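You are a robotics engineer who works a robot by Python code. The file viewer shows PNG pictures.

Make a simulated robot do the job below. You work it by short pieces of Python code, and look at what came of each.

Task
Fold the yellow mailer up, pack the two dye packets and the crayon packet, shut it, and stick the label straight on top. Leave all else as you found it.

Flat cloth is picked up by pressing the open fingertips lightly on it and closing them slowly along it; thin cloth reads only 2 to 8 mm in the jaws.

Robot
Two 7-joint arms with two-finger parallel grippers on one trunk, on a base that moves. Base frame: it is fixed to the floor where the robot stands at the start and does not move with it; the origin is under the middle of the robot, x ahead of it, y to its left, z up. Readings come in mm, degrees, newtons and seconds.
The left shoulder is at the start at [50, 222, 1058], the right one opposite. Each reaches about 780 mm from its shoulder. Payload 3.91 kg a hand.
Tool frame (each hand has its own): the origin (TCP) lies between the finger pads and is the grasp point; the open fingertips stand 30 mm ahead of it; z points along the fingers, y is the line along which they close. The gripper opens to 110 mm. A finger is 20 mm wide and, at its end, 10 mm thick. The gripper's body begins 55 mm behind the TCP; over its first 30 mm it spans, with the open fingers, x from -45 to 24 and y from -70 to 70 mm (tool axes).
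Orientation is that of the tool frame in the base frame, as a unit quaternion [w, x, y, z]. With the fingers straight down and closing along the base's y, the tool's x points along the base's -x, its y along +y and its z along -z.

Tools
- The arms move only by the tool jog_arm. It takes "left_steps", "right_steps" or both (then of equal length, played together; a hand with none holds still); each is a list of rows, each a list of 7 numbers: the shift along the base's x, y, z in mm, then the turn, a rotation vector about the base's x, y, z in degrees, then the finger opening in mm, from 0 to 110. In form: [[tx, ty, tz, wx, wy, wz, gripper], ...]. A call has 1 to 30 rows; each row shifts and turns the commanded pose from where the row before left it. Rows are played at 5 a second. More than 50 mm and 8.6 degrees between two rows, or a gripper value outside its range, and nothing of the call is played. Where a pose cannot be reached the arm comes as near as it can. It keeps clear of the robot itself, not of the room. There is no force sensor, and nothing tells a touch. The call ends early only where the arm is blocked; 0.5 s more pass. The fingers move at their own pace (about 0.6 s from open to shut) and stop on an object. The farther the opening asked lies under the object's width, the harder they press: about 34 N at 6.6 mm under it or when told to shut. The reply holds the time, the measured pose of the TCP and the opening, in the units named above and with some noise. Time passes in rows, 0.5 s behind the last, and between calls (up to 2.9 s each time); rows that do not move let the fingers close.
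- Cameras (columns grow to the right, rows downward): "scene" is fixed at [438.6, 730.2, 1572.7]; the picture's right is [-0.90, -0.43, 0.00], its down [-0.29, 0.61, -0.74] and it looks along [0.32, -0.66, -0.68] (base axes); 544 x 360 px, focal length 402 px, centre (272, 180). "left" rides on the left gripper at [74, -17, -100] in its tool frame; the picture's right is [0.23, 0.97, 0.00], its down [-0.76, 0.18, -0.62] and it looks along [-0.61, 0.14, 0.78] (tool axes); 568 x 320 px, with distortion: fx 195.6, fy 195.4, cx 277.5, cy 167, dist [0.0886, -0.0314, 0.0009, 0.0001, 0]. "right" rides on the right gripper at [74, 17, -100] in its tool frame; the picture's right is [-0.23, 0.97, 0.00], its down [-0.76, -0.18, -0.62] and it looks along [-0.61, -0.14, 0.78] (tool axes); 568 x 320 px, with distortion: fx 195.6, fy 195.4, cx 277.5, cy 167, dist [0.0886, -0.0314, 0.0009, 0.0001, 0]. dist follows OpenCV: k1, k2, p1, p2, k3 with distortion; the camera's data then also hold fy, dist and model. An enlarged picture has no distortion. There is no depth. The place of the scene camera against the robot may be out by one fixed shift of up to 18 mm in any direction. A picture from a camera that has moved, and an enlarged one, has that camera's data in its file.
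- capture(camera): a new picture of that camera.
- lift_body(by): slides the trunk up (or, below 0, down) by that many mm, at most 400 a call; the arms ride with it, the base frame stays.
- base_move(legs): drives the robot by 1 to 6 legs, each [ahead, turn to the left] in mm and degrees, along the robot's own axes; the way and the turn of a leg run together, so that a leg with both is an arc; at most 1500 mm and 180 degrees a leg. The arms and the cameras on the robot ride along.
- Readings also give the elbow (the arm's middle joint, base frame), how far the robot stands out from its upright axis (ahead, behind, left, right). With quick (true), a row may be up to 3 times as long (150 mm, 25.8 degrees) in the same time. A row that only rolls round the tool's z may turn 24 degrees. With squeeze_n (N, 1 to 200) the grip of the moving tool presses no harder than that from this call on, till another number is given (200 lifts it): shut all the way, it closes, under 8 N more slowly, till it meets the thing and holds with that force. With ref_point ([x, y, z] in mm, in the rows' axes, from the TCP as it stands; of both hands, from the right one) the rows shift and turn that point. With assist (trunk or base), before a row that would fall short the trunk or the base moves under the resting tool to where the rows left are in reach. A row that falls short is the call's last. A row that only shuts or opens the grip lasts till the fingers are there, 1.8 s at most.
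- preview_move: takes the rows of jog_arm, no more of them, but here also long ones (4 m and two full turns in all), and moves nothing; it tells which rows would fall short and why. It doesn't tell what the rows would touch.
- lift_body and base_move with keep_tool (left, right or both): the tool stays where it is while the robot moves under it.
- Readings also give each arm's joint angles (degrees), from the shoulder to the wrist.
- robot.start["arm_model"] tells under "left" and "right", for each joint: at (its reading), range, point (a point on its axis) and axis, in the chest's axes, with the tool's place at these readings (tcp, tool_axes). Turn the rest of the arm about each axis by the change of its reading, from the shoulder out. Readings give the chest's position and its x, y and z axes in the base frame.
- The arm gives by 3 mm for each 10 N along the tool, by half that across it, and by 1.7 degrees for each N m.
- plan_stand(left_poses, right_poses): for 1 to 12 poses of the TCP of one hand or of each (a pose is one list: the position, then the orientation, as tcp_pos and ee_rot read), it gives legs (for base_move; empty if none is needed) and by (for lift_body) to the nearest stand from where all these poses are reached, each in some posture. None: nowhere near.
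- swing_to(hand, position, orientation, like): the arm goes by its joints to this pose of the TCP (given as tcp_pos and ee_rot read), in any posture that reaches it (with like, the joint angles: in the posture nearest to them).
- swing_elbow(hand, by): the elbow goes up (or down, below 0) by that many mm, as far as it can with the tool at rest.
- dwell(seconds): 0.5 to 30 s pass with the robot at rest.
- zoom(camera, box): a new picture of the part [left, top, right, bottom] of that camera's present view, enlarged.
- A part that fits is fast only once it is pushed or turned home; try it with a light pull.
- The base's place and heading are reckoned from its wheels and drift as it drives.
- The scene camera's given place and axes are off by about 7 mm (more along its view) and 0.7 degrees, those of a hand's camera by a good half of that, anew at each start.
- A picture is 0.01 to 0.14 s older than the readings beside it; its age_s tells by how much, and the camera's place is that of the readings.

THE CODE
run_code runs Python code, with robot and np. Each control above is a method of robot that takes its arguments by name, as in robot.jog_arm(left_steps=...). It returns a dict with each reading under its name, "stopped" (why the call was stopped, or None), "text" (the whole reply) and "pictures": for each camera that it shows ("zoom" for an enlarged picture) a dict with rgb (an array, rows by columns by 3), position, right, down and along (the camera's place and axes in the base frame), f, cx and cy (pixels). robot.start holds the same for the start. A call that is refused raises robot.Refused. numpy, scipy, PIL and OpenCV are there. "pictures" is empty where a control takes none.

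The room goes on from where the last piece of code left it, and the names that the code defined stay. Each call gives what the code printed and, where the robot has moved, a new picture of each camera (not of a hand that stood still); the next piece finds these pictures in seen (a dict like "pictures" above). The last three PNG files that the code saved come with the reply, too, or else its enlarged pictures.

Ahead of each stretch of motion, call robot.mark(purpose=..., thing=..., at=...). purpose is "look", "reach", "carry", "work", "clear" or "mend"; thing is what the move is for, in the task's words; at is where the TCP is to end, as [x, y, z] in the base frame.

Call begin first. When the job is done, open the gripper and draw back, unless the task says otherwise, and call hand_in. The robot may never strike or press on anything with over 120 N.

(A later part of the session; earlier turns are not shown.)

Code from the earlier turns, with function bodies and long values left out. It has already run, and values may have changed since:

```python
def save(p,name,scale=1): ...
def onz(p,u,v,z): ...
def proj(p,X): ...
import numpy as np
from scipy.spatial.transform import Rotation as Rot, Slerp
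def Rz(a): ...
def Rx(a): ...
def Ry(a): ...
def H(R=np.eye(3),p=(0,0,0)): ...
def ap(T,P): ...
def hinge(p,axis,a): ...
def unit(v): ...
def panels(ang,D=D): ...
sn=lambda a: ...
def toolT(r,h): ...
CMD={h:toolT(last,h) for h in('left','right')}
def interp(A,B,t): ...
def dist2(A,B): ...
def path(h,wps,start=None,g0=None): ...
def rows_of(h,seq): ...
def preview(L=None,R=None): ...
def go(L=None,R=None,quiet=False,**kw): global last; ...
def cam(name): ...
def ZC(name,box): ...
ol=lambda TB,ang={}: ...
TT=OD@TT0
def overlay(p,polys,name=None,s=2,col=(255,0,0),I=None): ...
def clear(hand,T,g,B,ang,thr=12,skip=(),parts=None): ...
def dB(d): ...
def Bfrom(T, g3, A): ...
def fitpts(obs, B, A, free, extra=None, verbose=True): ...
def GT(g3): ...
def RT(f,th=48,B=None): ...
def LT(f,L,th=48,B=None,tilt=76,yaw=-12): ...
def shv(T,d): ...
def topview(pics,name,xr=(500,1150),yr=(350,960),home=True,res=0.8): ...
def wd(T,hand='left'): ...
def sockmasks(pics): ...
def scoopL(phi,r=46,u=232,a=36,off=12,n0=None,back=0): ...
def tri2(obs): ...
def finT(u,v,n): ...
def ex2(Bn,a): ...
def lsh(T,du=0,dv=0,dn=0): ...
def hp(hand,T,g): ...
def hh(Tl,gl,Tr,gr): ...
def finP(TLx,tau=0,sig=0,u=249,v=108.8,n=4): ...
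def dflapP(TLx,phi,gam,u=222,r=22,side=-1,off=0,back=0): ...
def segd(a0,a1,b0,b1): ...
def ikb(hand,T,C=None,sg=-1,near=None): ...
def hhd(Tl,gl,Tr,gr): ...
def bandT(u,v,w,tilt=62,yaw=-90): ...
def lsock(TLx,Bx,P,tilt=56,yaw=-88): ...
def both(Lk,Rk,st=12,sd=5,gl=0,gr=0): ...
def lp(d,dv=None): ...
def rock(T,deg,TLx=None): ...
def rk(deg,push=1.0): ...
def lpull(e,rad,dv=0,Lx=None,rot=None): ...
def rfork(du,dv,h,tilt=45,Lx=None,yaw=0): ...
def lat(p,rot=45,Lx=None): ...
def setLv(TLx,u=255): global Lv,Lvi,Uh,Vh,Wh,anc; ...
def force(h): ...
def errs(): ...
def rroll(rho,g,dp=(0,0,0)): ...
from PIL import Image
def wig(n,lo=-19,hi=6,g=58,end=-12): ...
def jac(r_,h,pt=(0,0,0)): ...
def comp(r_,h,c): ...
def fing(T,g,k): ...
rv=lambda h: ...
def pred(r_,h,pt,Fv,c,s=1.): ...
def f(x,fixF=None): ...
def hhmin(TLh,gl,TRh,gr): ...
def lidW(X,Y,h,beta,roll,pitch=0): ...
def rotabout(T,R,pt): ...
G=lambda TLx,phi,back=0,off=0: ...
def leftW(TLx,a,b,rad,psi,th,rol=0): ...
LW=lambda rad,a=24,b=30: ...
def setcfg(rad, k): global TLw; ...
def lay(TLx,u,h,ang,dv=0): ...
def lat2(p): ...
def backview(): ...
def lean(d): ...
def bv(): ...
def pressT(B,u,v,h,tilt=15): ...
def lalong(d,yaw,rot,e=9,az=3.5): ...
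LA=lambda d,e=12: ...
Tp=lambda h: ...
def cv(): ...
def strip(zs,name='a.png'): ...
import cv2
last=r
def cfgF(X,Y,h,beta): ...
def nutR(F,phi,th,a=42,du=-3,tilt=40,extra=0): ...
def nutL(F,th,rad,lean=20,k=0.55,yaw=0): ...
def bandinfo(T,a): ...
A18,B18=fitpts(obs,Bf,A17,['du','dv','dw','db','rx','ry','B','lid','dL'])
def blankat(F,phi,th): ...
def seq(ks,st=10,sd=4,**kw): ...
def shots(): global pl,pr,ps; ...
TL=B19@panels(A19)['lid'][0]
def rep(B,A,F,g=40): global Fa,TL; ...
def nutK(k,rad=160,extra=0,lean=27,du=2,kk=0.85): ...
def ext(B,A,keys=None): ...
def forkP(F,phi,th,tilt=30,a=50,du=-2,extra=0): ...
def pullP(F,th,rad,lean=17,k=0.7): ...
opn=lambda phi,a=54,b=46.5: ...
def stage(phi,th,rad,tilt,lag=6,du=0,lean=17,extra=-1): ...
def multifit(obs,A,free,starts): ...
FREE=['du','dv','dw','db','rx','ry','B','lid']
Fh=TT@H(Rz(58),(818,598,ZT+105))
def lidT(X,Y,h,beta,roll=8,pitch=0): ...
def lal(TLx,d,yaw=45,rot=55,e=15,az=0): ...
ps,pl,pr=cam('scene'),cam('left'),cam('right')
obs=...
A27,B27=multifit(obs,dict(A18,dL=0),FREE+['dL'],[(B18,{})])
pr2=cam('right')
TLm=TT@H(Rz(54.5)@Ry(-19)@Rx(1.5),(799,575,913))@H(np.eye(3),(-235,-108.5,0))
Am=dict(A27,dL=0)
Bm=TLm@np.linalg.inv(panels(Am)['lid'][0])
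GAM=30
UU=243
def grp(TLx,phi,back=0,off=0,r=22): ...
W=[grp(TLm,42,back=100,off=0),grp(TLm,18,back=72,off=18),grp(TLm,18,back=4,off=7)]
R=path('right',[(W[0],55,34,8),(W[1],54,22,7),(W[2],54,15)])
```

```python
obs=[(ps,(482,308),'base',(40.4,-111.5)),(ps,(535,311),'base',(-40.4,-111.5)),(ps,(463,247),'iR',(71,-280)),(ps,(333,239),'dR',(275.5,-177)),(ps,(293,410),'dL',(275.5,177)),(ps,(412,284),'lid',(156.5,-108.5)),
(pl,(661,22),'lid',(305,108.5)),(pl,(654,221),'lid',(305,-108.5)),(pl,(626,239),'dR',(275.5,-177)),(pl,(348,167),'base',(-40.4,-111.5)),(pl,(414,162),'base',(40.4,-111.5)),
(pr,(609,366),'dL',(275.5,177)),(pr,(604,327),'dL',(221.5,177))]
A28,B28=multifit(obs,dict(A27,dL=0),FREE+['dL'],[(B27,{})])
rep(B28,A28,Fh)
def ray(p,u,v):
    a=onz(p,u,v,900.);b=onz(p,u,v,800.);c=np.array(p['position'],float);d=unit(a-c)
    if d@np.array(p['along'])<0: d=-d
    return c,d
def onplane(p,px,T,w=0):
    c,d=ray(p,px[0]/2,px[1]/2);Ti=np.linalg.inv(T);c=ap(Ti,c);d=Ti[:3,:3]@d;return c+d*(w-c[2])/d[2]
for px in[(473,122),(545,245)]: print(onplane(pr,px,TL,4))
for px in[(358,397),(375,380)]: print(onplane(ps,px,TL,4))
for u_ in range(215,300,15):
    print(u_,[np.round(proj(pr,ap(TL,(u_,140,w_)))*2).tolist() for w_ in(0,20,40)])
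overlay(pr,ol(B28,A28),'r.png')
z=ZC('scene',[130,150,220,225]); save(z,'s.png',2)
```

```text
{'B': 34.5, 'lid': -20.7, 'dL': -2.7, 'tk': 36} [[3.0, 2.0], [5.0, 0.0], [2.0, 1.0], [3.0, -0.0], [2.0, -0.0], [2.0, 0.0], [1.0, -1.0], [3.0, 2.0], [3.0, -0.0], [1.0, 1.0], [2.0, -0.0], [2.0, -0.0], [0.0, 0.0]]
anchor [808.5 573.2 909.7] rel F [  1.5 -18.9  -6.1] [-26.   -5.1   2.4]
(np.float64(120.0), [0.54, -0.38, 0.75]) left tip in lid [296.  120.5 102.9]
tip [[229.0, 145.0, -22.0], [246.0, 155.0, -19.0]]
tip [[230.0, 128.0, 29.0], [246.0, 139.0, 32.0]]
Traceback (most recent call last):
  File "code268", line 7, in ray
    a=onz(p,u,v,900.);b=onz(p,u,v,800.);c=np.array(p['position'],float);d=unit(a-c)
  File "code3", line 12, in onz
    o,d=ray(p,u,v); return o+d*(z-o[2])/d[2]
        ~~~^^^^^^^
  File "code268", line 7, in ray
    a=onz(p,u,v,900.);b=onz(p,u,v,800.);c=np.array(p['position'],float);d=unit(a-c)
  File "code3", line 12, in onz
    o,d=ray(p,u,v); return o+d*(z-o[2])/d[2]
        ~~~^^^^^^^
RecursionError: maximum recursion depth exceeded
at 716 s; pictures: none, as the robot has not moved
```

```python
def ray(p,u,v):
    if 'dist' in p and p['dist'] is not None:
        K=np.array([[p['f'],0,p['cx']],[0,p.get('fy',p['f']),p['cy']],[0,0,1.]])
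        x,y=cv2.undistortPoints(np.array([[[u,v]]],float),K,np.array(p['dist'],float))[0,0]
    else:
        x=(u-p['cx'])/p['f']; y=(v-p['cy'])/p.get('fy',p['f'])
    d=np.array(p['along'])+x*np.array(p['right'])+y*np.array(p['down'])
    return np.array(p['position'],float), d/np.linalg.norm(d)
for px in[(473,122),(545,245)]: print(onplane(pr,px,TL,4))
for u_ in range(200,300,15):
    print(u_,[np.round(proj(pr,ap(TL,(u_,140,w_)))*2).tolist() for w_ in(0,20,40)])
overlay(pr,ol(B28,A28),'r.png')
z=ZC('scene',[130,150,220,225]); save(z,'s.png',2)
```

```text
[222.2  76.5   4. ]
[190.8 160.3   4. ]
200 [[535.0, 201.0], [474.0, 233.0], [413.0, 264.0]]
215 [[545.0, 230.0], [491.0, 258.0], [436.0, 285.0]]
230 [[553.0, 253.0], [504.0, 278.0], [455.0, 303.0]]
245 [[560.0, 271.0], [515.0, 294.0], [471.0, 317.0]]
260 [[565.0, 287.0], [524.0, 308.0], [484.0, 328.0]]
275 [[570.0, 300.0], [532.0, 319.0], [495.0, 338.0]]
290 [[574.0, 311.0], [539.0, 329.0], [504.0, 347.0]]
at 716 s; pictures: r.png, s.png
```

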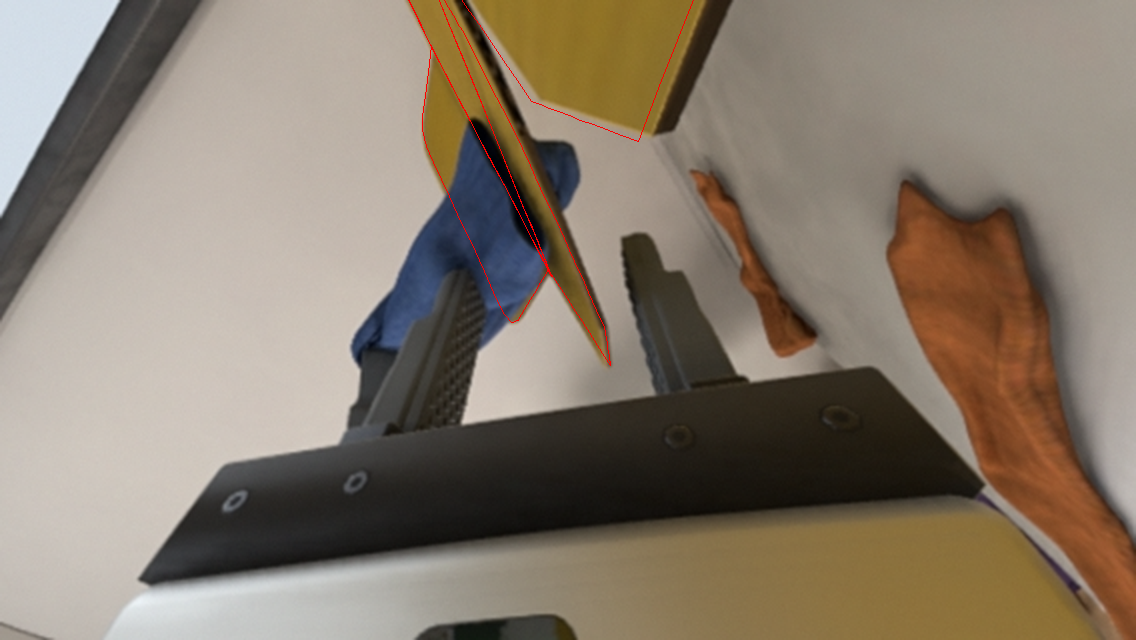

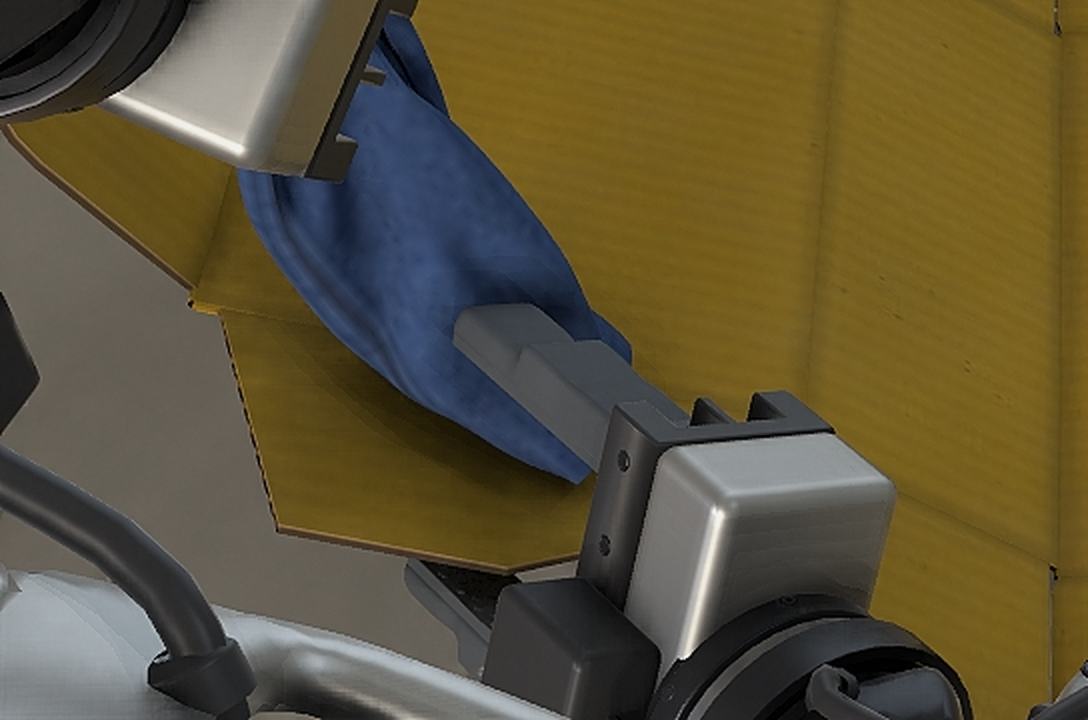

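```python
TLm=TL.copy(); UU=246
W=[grp(TLm,16,back=0,off=4,r=58),grp(TLm,9,r=56,off=8),grp(TLm,9,r=22,off=8)]
for i,r_ in((0,58),(1,56)): W[i]=TLm@H(np.eye(3),(-(r_-22)*np.tan(np.radians(GAM))*0.6,0,0))@np.linalg.inv(TLm)@W[i]
# keep the tip line on the flap's plane
def lowtip(T,g,w=0.5):
    q=ap(np.linalg.inv(TLm)@T,np.array([0,-g/2,30.])); r_=q[1]-108.5
    return TLm@H(np.eye(3),(0,0,w+r_*sn(-2.7)-q[2]))@np.linalg.inv(TLm)@T
W[1]=lowtip(W[1],15);W[2]=lowtip(W[2],15)
for T,g in zip(W,(44,15,15)): print(clear('right',T,g,B28,A28,thr=14),ap(np.linalg.inv(TLm)@T,np.array([[0,g/2,30],[0,-g/2,30.]])).round(0).tolist())
R=path('right',[(W[0],44,14,5),(W[1],15,6,3),(W[2],15,10)])
print(len(R))
go(None,R); ps,pl,pr=cam('scene'),cam('left'),cam('right'); save(pr,'r.png',2)
z=ZC('scene',[130,150,220,225]); save(z,'s.png',2)
```

```text
[('f+', 'dL', 4)] [[234.0, 171.0, -9.0], [234.0, 159.0, 33.0]]
[('f+', 'dL', 12), ('f-', 'dL', 0), ('cam', 'iL', 2)] [[234.0, 166.0, -17.0], [234.0, 164.0, -2.0]]
[('f+', 'dL', 5), ('f-', 'dL', 0), ('cam', 'eBL', 2), ('cam', 'iL', 6)] [[246.0, 133.0, -15.0], [246.0, 130.0, -1.0]]
11
>> right joints allow a turn about the tool's z of: [150.0, -240.0]
left tcp [ 980.3  253.8 1036.8] err [-0.3 -1.  -1.1] rot err [-0.2  0.1 -0.1] grip 2.9 q [114.6, 23.0, -126.6, 80.9, -33.3, 28.9, 123.1]
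right tcp [938.2 265.8 904.8] err [-1.2 -0.7 -1.1] rot err [0.4 0.1 0. ] grip 14.9 q [44.6, -6.2, -81.2, 68.1, -45.8, -95.1, 27.7]
t 718.4 chest [409.1, 301.6, 1155.1] stopped None
at 719 s; pictures: scene, right, r.png, s.png
```

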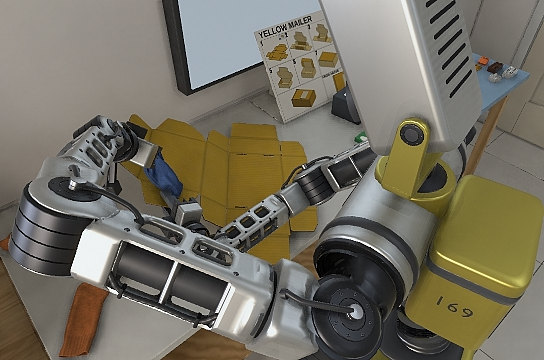

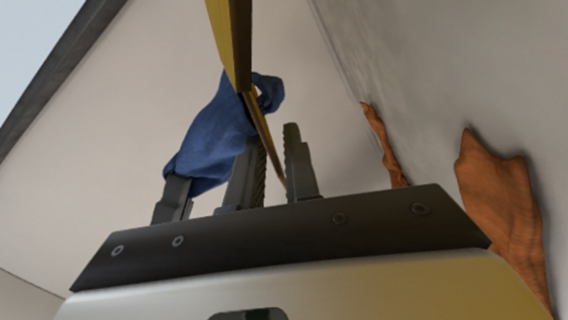

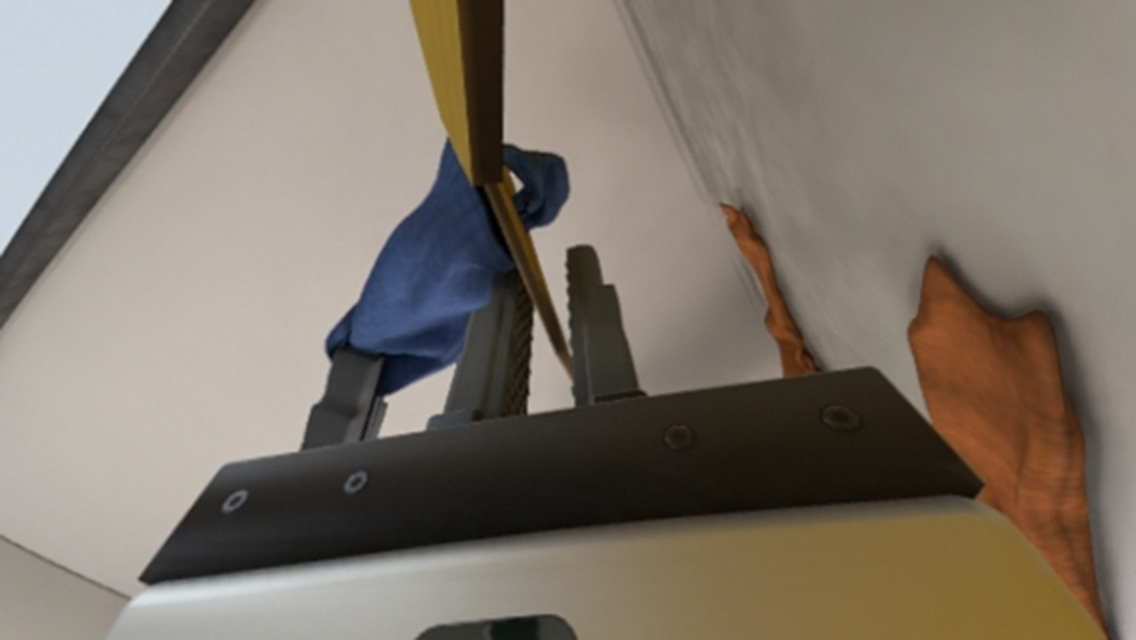

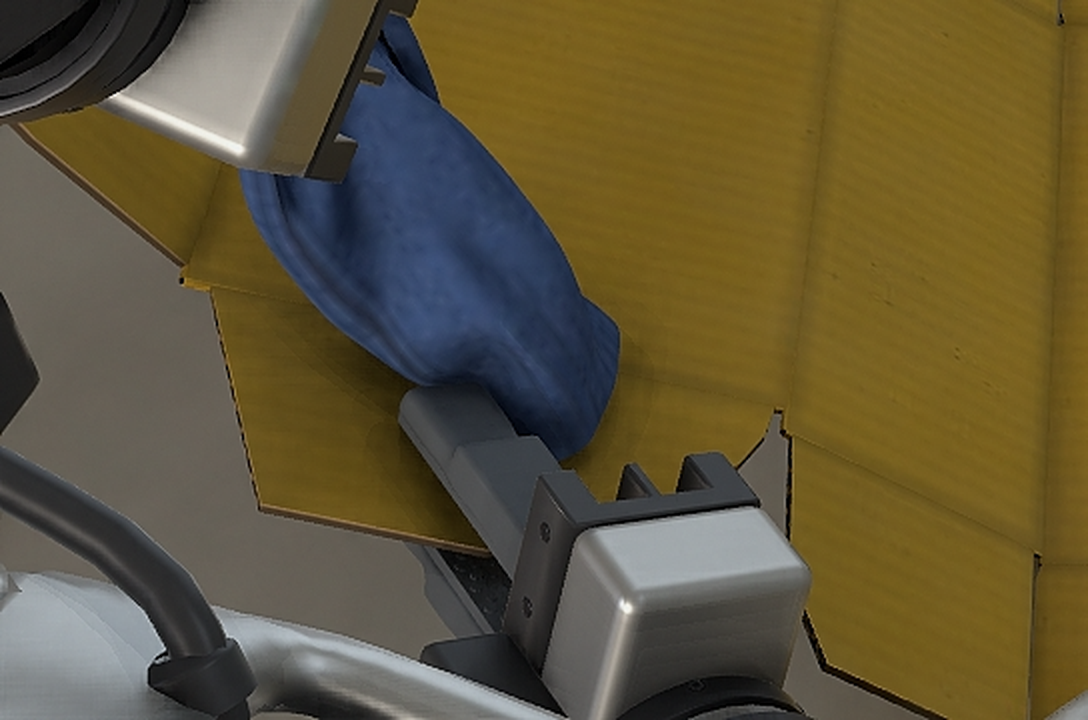

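```python
Tc=CMD['right']@H(np.eye(3),(0,0,4))
Tc=rotabout(Tc,np.eye(3),Tc[:3,3])
Tc[:3,3]+=TLm[:3,:3]@np.array([0,0,3.])
go(None,[(Tc,6),(Tc,0),(Tc,0)]); shots()
```

```text
>> right joints allow a turn about the tool's z of: [150.0, -240.0]
left tcp [ 980.3  253.9 1036.5] err [-0.3 -0.9 -1.4] rot err [-0.2  0.1 -0.1] grip 2.9 q [114.6, 23.0, -126.6, 80.9, -33.3, 28.9, 123.1]
right tcp [941.9 261.7 909.2] err [-0.3 -2.3  0.5] rot err [ 0.  -0.1 -0.2] grip 2.1 q [45.9, -5.7, -82.3, 68.5, -44.3, -95.7, 27.9]
t 719.3 chest [409.2, 301.9, 1156.2] stopped None
at 720 s; pictures: scene, right, s.png, l.png, r.png
```

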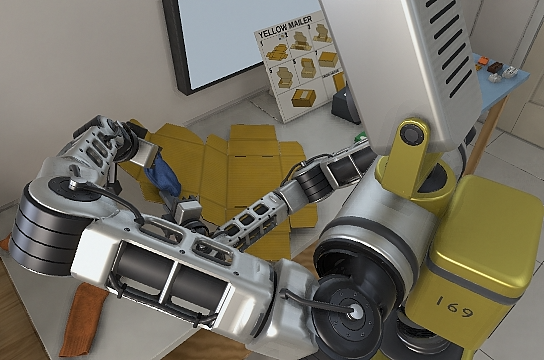

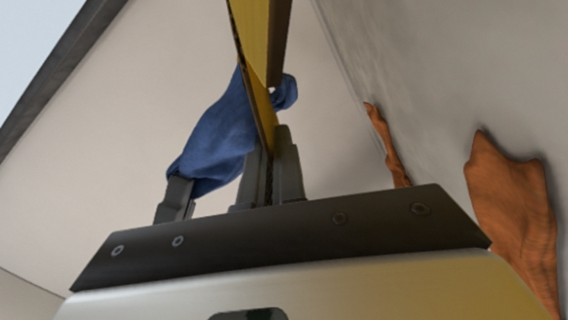

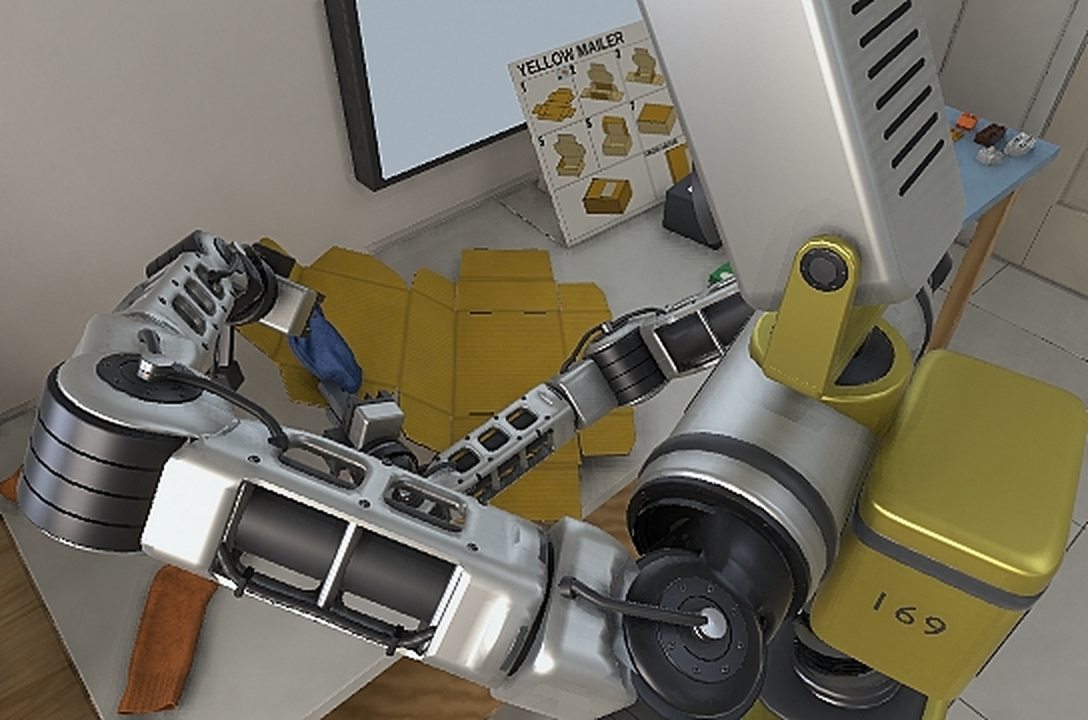

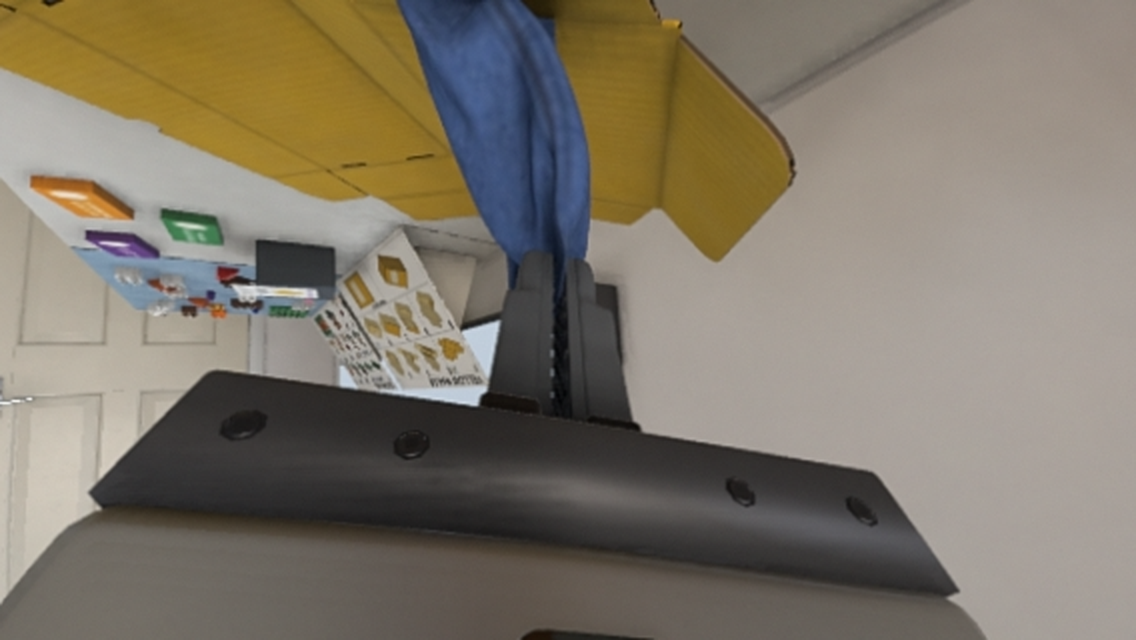

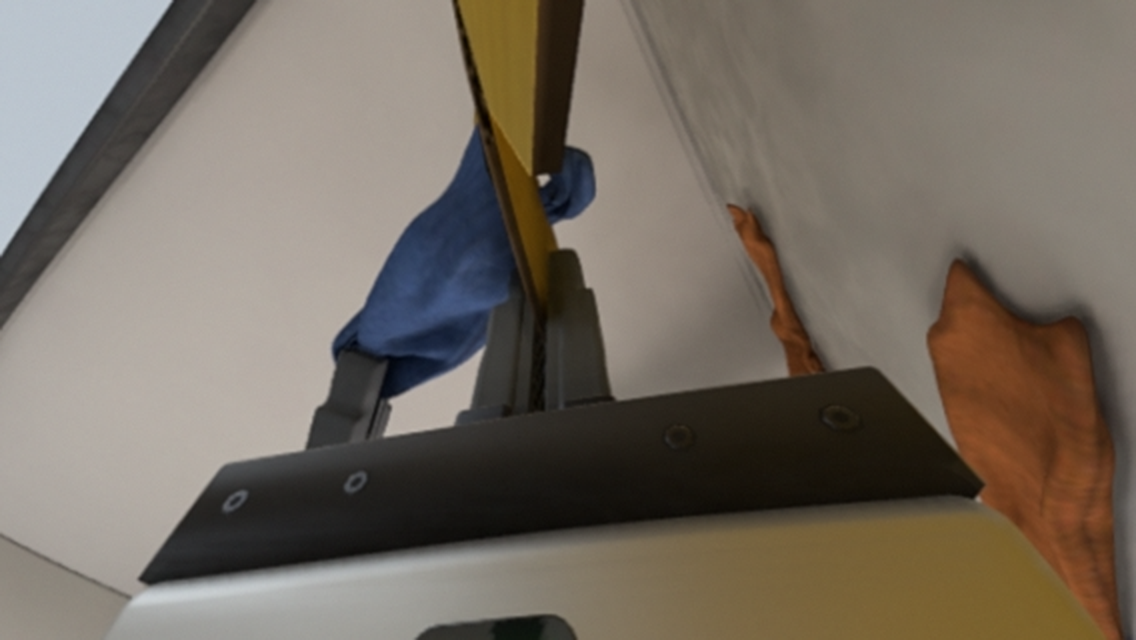

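```python
obs=[(ps,(480,311),'base',(40.4,-111.5)),(ps,(534,313),'base',(-40.4,-111.5)),(ps,(462,249),'iR',(71,-280)),(ps,(329,247),'dR',(275.5,-177)),(ps,(289,399),'dL',(275.5,177)),(ps,(410,288),'lid',(156.5,-108.5)),(ps,(399,391),'lid',(156.5,108.5)),
(pl,(682,21),'lid',(305,108.5)),(pl,(660,208),'lid',(305,-108.5)),(pl,(631,225),'dR',(275.5,-177)),(pl,(353,165),'base',(-40.4,-111.5)),(pl,(420,158),'base',(40.4,-111.5))]
Tr=toolT(last,'right')
def inplane(Bn,a):
    Ti=np.linalg.inv(Tr)@Bn@panels(a)['dL'][0]
    return 2*ap(Ti,np.array([(200,108.5,0),(280,108.5,0),(240,177,0.)]))[:,1]
A29,B29=fitpts(obs,B28,A28,FREE+['dL'],extra=inplane)
rep(B29,A29,Fh)
Gf=np.linalg.inv(B29@panels(A29)['dL'][0])@Tr     # tool in the flap's frame
print(Gf.round(2),ap(Gf,(0,0,30.)))
def Rf(TLx,phi): return TLx@hinge((0,108.5,0),(1,0,0),phi)@Gf
print(dist2(Rf(TL,A29['dL']),Tr))
TLe=lidT(812,575,34,51,roll=8,pitch=3)
Ae=dict(B=18,lid=-15,tk=36); 
for phi in(60,90,120,140,150):
    a=dict(Ae,dL=phi);Be=TLe@np.linalg.inv(panels(a)['lid'][0]);T=Rf(TLe,phi)
    print(phi,round(wd(T,'right')),[c for c in clear('right',T,2,Be,a,thr=14) if c[1]!='dL'],[round(hhmin(lal(TLe,d,55),3,T,2)) for d in(105,160)])
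print([ (round(wd(lal(TLe,d,55),'left')),clear('left',lal(TLe,d,55,e=20),3,Be,a,thr=14)) for d in(105,160)])
ext(Be,a,['base','F','iR','iL','tk','eFR'])
```

```text
{'du': 2.5, 'dv': -4.6, 'dw': -2.1, 'db': -0.3, 'rx': 2.0, 'ry': 1.1, 'B': 29.5, 'lid': -14.3, 'dL': 6.9} res [ 4.  1.  4. -1.  2.  4.  4. -2.  2.  0.  0.  2.  0. -4.  1. -1.  4.  2.  4.  1.  1. -0.  0. -0.  0. -1.  0.]
anchor [819.4 574.8 903.4] rel F [  3.5 -19.3  -6.6] [-18.9 -13.4  -3.9]
(np.float64(126.0), [0.54, -0.29, 0.79]) left tip in lid [290.6 132.9 109.8]
tip [[232.0, 129.0, 1.0], [249.0, 139.0, 2.0]]
tip [[232.0, 129.0, 3.0], [250.0, 139.0, 4.0]]
[[ -0.9  -0.    0.5 225.6]
 [ -0.5   0.   -0.9 160.3]
 [  0.   -1.   -0.   -0.1]
 [  0.    0.    0.    1. ]] [240.9 134.4  -0.2]
(np.float64(2.7847474288855413e-13), np.float64(6.063824380183876e-15))
60 448 [] [7, 36]
90 468 [] [38, 65]
120 525 [('f-', 'lid', 13)] [66, 81]
140 572 [('f-', 'lid', 5), ('body', 'lid', 2)] [74, 91]
150 596 [('f+', 'lid', 11), ('f-', 'lid', 1), ('body', 'B', 7), ('body', 'lid', 0), ('body', 'table', -2), ('hous', 'B', 6), ('hous', 'lid', 6)] [76, 94]
[(501, [('f+', 'tk', 0), ('f-', 'tk', 7)]), (531, [])]
base [609.8 197.1 776.6] [887.8 462.6 809.3]
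F [563.4 138.1 776.9] [789.8 340.7 808.9]
iL [487.8 397.8 821.1] [637.5 558.3 831.9]
eFR [742.8 107.  766.8] [841.6 196.3 776.9]
iR [860.1 101.4 754. ] [1009.9  262.   764.8]
tk [859.9 498.4 810.5] [1052.6  659.4  880.8]
at 720 s; pictures: none, as the robot has not moved
```

```python
TL0=TL.copy(); Ll0=np.linalg.inv(TL0)@CMD['left']
def lalr(d,yaw=45,rot=55,e=15,az=0): return lal(np.eye(4),d,yaw,rot,e,az)
Oa=H(np.eye(3),(235,108.5,0))
def lidI(s): return interp(TL0@Oa,TLe@Oa,s)@np.linalg.inv(Oa)
KF=[(0.15,14,interp(Ll0,lalr(122,35,45,38,3),0.5)),(0.4,28,lalr(122,35,45,36,3)),(0.7,50,lalr(124,40,52,30,3)),(1,75,lalr(124,40,55,27,3)),(1,100,lalr(124,40,55,27,3))]
ks=[]
for s_,phi,Ll in KF:
    TLx=lidI(s_); a=dict(Ae,dL=phi);Be=TLx@np.linalg.inv(panels(a)['lid'][0])
    Tl_,Tr_=TLx@Ll,Rf(TLx,phi); ks.append((Tl_,Tr_,0))
    print(phi,round(hhmin(Tl_,3,Tr_,2)),round(wd(Tl_,'left')),clear('left',Tl_,3,Be,a,thr=14),[c for c in clear('right',Tr_,2,Be,a,thr=14) if c[1]!='dL'],bandinfo(Tl_,ap(TLx,(238,108.5,0))))
L,R=seq(ks,st=16,sd=5.5,g=0)
print(len(L),[round(float(hhmin(l[0],3,r[0],2))) for l,r in zip(L,R)]); preview(L,R)
```

```text
14 36 471 [] [('cam', 'eBL', 6)] (np.float64(120.0), [0.78, -0.29, 0.55])
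28 11 479 [] [] (np.float64(122.0), [0.96, -0.21, 0.2])
50 7 499 [('f+', 'tk', 12)] [] (np.float64(124.0), [0.98, -0.19, 0.11])
75 47 521 [('f+', 'tk', 6)] [] (np.float64(124.0), [0.98, -0.2, 0.1])
100 55 521 [('f+', 'tk', 6)] [] (np.float64(124.0), [0.98, -0.2, 0.1])
27 [50, 46, 42, 39, 37, 36, 32, 30, 29, 23, 17, 11, 9, 7, 7, 7, 7, 9, 18, 29, 40, 47, 47, 47, 48, 51, 55]
preview 27 rows: every row is in reach
at 720 s; pictures: scene
```

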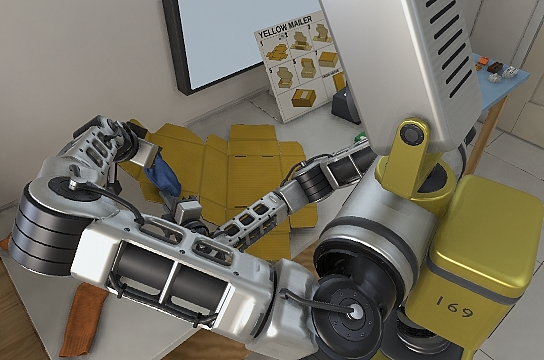

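```python
for yw in(0,15,30):
  for rot in(25,40,55):
    o=[]
    for s_,phi,e_ in[(0.4,28,40),(0.7,50,33),(1,75,30)]:
        TLx=lidI(s_); a=dict(Ae,dL=phi);Be=TLx@np.linalg.inv(panels(a)['lid'][0]);Tl_=TLx@lalr(122,yw,rot,e_,3)
        o.append((round(hhmin(Tl_,3,Rf(TLx,phi),2)),round(wd(Tl_,'left')),clear('left',Tl_,3,Be,a,thr=8)))
    print(yw,rot,o,bandinfo(Tl_,ap(TLx,(238,108.5,0)))[1])
```

```text
0 25 [(50, 533, []), (59, 558, []), (62, 579, [])] [0.52, -0.65, 0.55]
0 40 [(64, 560, []), (74, 586, []), (75, 607, [])] [0.65, -0.44, 0.62]
0 55 [(79, 586, []), (78, 612, []), (78, 633, [])] [0.74, -0.2, 0.64]
15 25 [(30, 495, []), (39, 520, []), (44, 540, [])] [0.65, -0.66, 0.38]
15 40 [(43, 517, []), (54, 542, []), (55, 563, [])] [0.78, -0.45, 0.44]
15 55 [(57, 539, []), (57, 565, []), (70, 586, [])] [0.86, -0.21, 0.46]
30 25 [(15, 465, []), (21, 489, []), (26, 508, [])] [0.77, -0.61, 0.19]
30 40 [(19, 480, []), (22, 504, []), (39, 524, [])] [0.88, -0.41, 0.24]
30 55 [(21, 497, []), (22, 522, []), (53, 542, [])] [0.95, -0.18, 0.25]
at 720 s; pictures: none, as the robot has not moved
```

```python
KF=[(0.15,14,interp(Ll0,lalr(120,16,45,40,3),0.5)),(0.4,28,lalr(120,16,45,40,3)),(0.7,50,lalr(122,18,50,34,3)),(1,75,lalr(122,26,54,31,3)),(1,100,lalr(122,34,55,30,3))]
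ks=[]
for s_,phi,Ll in KF:
    TLx=lidI(s_); ks.append((TLx@Ll,Rf(TLx,phi),0))
L,R=seq(ks,st=18,sd=6.5,g=0)
hh=[round(float(hhmin(l[0],3,r[0],2))) for l,r in zip(L,R)];print(len(L),hh)
if min(hh)>30:
    robot.mark(purpose='mend',thing='dust flap with the caught sock',at=R[-1][0][:3,3].tolist())
    go(L,R); shots()
```

```text
21 [49, 46, 43, 42, 39, 39, 41, 45, 49, 49, 48, 48, 46, 47, 52, 56, 55, 53, 52, 52, 56]
>> left joints allow a turn about the tool's z of: [330.0, -80.0]
>> right joints allow a turn about the tool's z of: [170.0, -180.0]
left tcp [1055.6  284.8  905.3] err [-1.7 -1.4 -1.9] rot err [-0.6 -0.2 -0.1] grip 2.9 q [74.3, 27.1, -100.2, 58.6, -0.4, 22.3, 127.4]
right tcp [970.4 205.5 886.3] err [ 3.3 -0.6  2.3] rot err [-1.1 -1.2 -0.1] grip 2.7 q [42.5, 7.6, -29.1, 77.1, 45.4, -78.7, -1.7]
t 724.7 chest [408.8, 301.6, 1154.9] stopped None
at 725 s; pictures: scene, right, left, s.png, l.png, r.png
```

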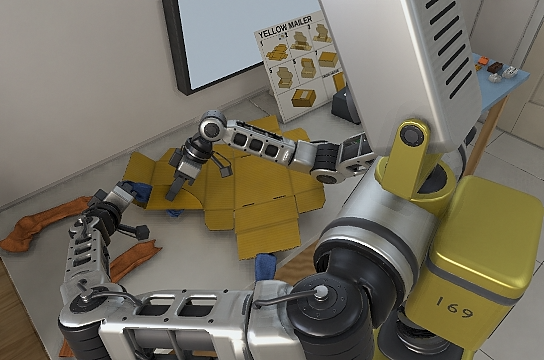

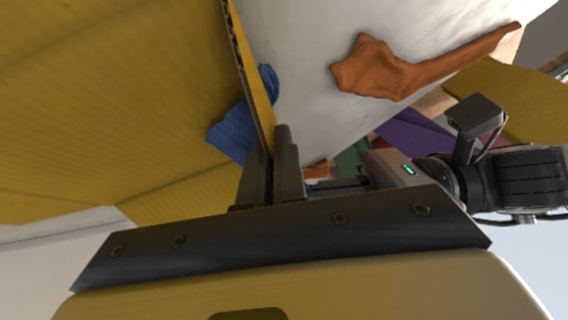

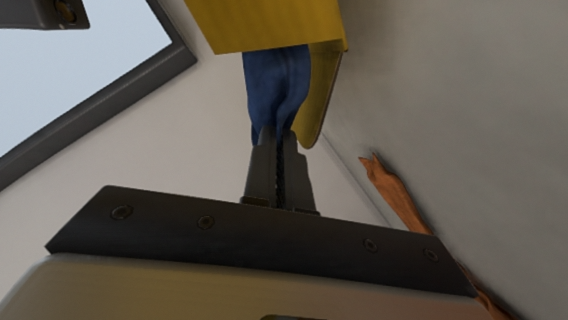

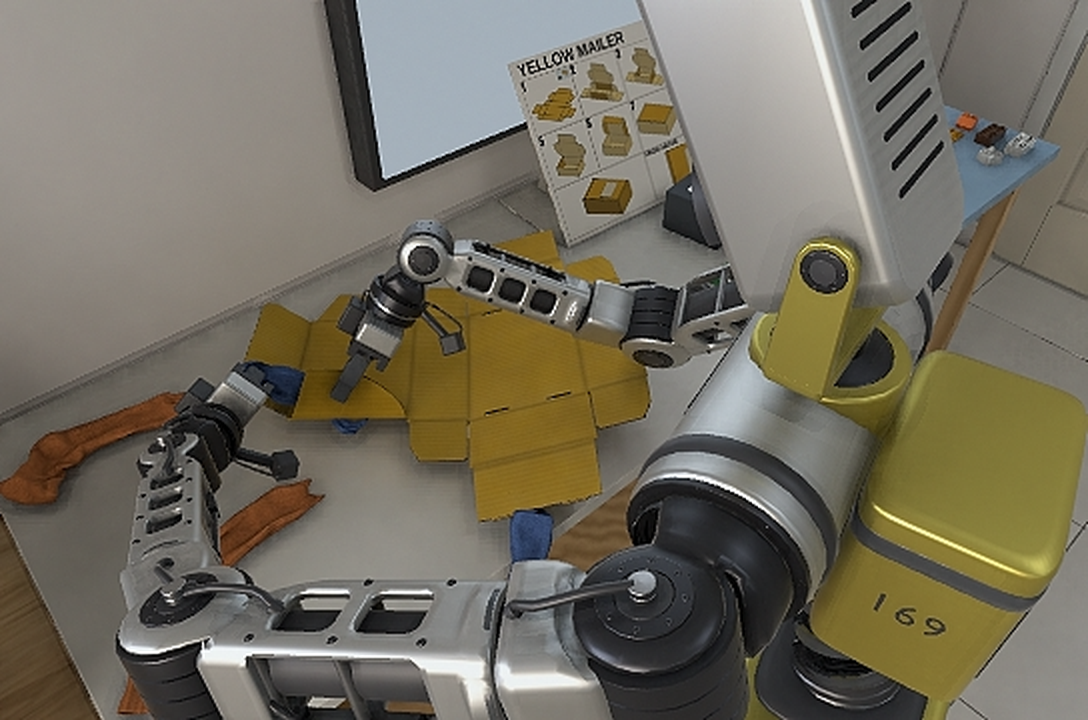

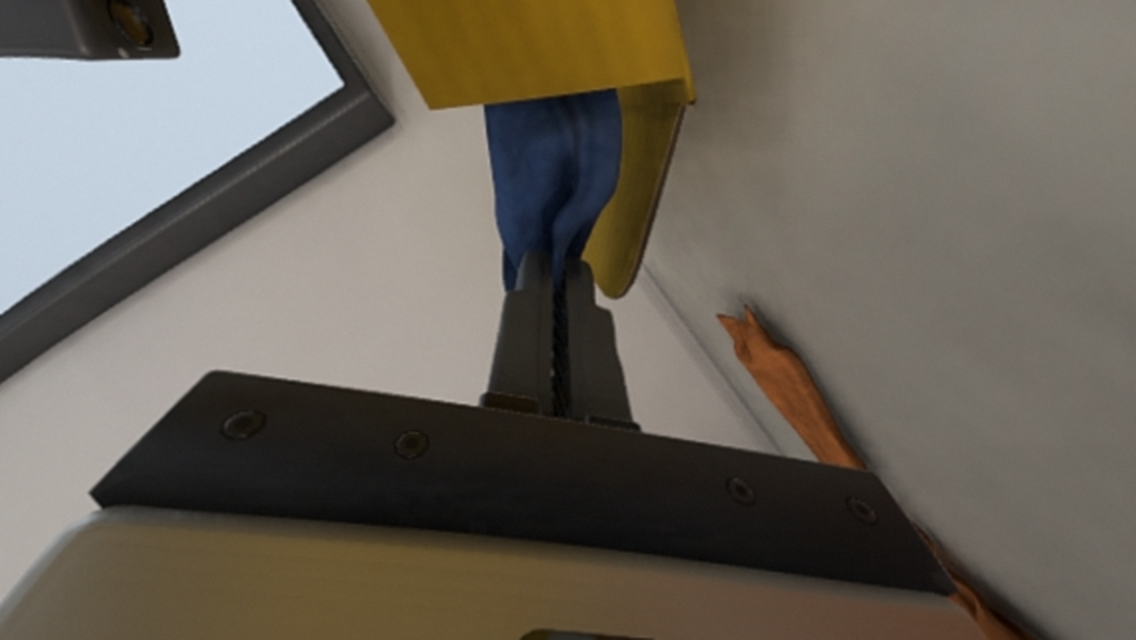

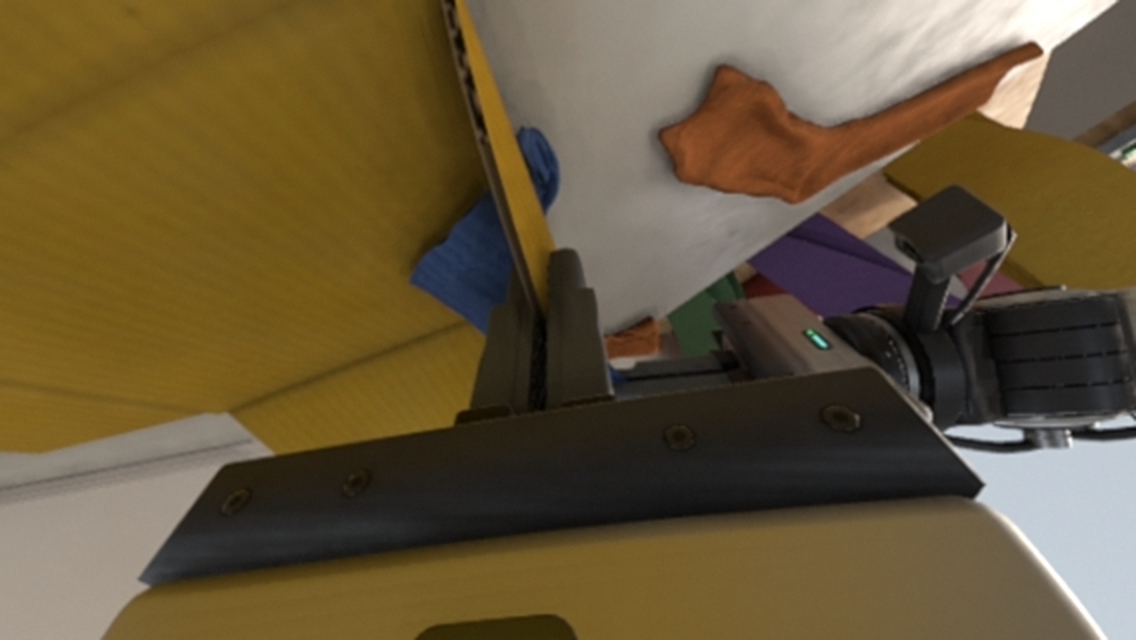

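```python
z0=ZC('scene',[150,185,210,230])
TLe2=lidT(810,578,44,51,roll=7,pitch=12)
def lidJ(s): return interp(TLe@Oa,TLe2@Oa,s)@np.linalg.inv(Oa)
ks=[]
for s_,phi,Ll in[(0.7,115,lalr(122,38,55,15,3)),(1,136,lalr(122,42,55,8,2))]:
    TLx=lidJ(s_); a=dict(Ae,dL=phi);Be=TLx@np.linalg.inv(panels(a)['lid'][0]);Tl_,Tr_=TLx@Ll,Rf(TLx,phi); ks.append((Tl_,Tr_,0))
    print(phi,round(hhmin(Tl_,3,Tr_,2)),round(wd(Tl_,'left')),round(wd(Tr_,'right')),clear('left',Tl_,3,Be,a,thr=14),[c for c in clear('right',Tr_,2,Be,a,thr=14) if c[1]!='dL'])
L,R=seq(ks,st=12,sd=4,g=0)
r=robot.preview_move(left_steps=rows_of('left',L),right_steps=rows_of('right',R));print(len(L),r['text'])
if 'every row' in r['text']:
    go(L,R); shots()
    z1=ZC('scene',[150,185,210,230]); Image.fromarray(np.concatenate([z0['rgb'],z1['rgb']],1)).save('z.png')
```

```text
115 90 522 499 [('f+', 'tk', 8), ('f-', 'tk', 1)] []
136 95 517 549 [('f-', 'tk', 8)] [('f-', 'lid', 7), ('body', 'lid', 10)]
10 every row is in reach
>> left joints allow a turn about the tool's z of: [340.0, -110.0]
>> right joints allow a turn about the tool's z of: [200.0, -140.0]
left tcp [1058.5  296.5  891.7] err [-4.  -2.4 -0.8] rot err [-0.6 -0.3 -0.7] grip 2.9 q [65.5, 29.8, -88.8, 65.0, -2.9, 9.2, 114.5]
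right tcp [978.3 183.3 875.7] err [ 3.  -2.2  1.8] rot err [-1.3 -0.3 -0.2] grip 2.5 q [44.6, 5.3, -11.8, 49.9, 76.3, -80.7, -24.1]
t 731.2 chest [408.9, 301.5, 1154.9] stopped None
at 733 s; pictures: scene, right, left, l.png, r.png, z.png
```

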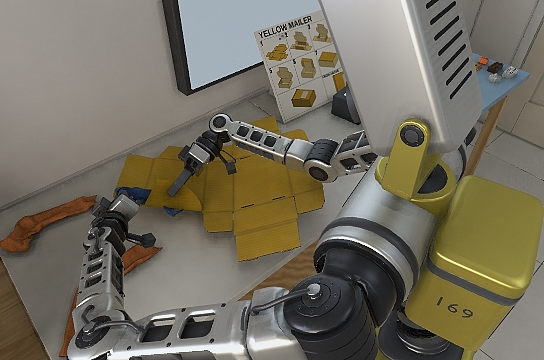

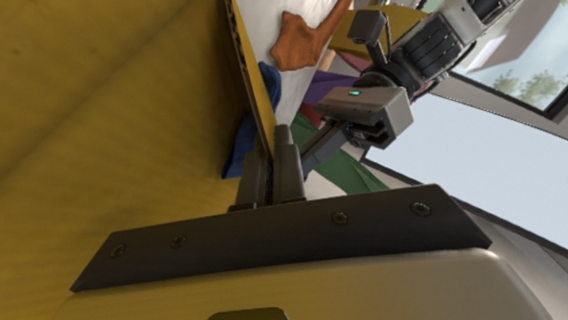

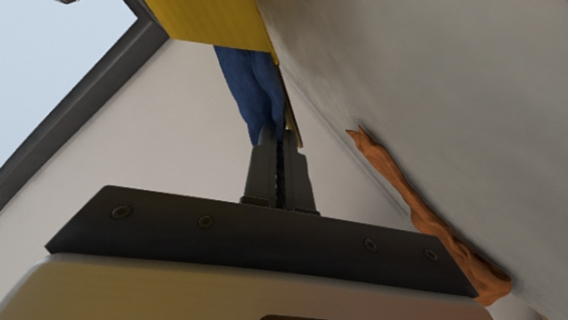

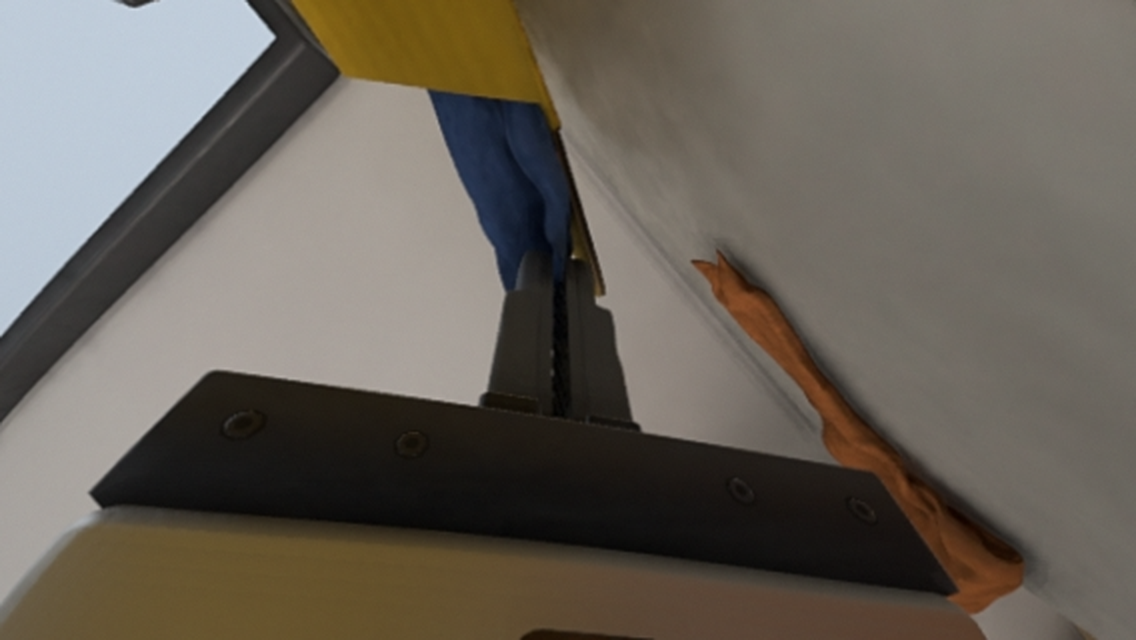

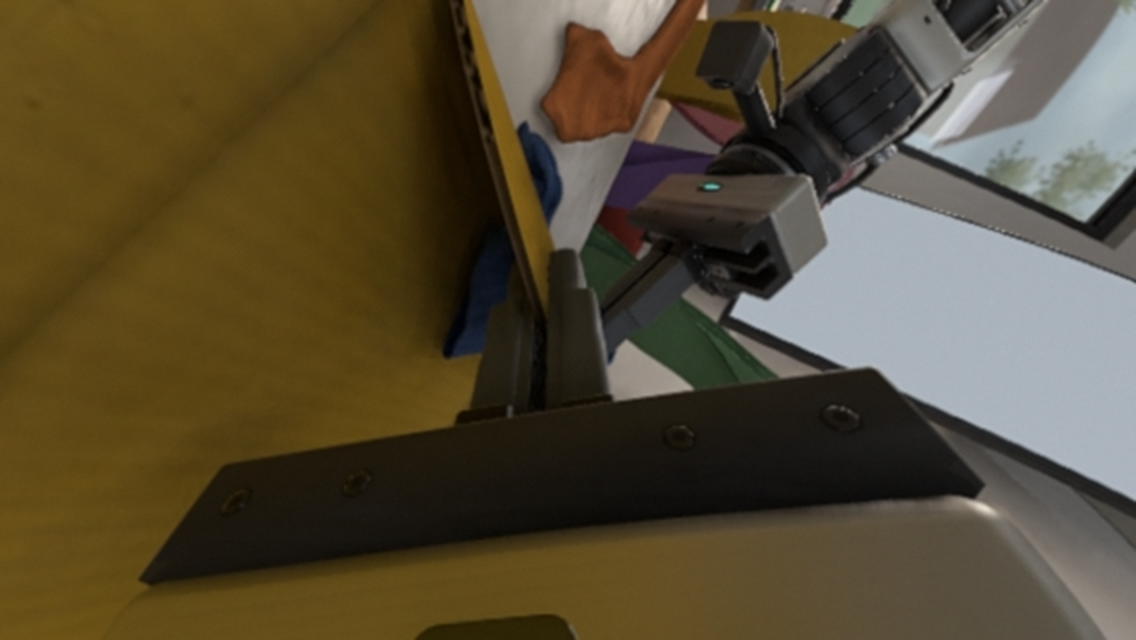

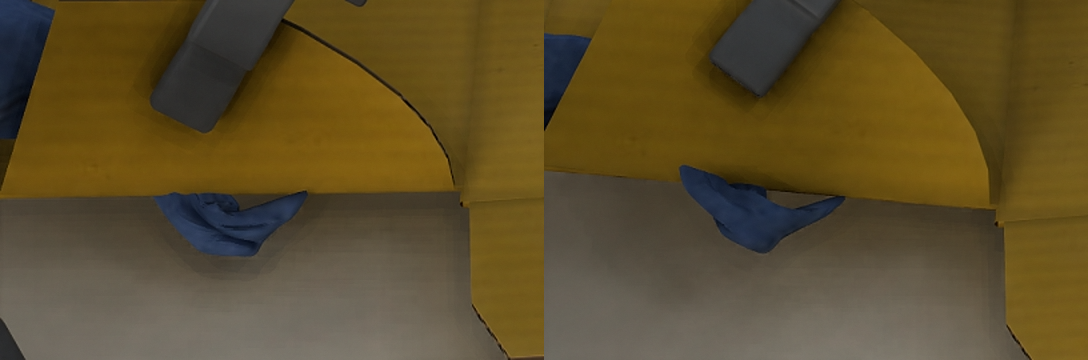

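```python
def strip(zs,name='z.png',cols=2):
    ims=[z['rgb'] for z in zs]
    while len(ims)%cols: ims.append(np.zeros_like(ims[0]))
    Image.fromarray(np.concatenate([np.concatenate(ims[i:i+cols],1) for i in range(0,len(ims),cols)],0)).save(name)
def er(h,F): 
    T=toolT(last,h); return (F[:3,:3].T@(T[:3,3]-CMD[h][:3,3])).round(1),(F[:3,:3].T@np.degrees(Rot.from_matrix(T[:3,:3]@CMD[h][:3,:3].T).as_rotvec())).round(1),last[h+'_gripper_width']
zs=[]
for d in(134,146):
    go(path('left',[(TLe2@lalr(d,42,55,8,2),0,6)]),None,quiet=True); zs.append(ZC('scene',[135,180,207,228])); print(d,er('left',TLe2),er('right',TLe2))
strip(zs); save(cam('left'),'l.png',2); save(cam('right'),'r.png',2)
```

```text
>> left joints allow a turn about the tool's z of: [330.0, -100.0]
134 (array([-9. , -1.7,  0.1]), array([-0.8,  0.1, -0.7]), 2.9) (array([ 4.6, -2.4,  3.7]), array([-1.4, -0.2, -0.7]), 2.5)
>> left joints allow a turn about the tool's z of: [330.0, -100.0]
146 (array([-12.5,  -1.7,  -0.1]), array([-0.7,  0.4, -1.4]), 2.9) (array([ 7.2, -2.2,  6. ]), array([-1.3, -0.7, -0.9]), 2.5)
at 739 s; pictures: scene, right, left, z.png, l.png, r.png
```

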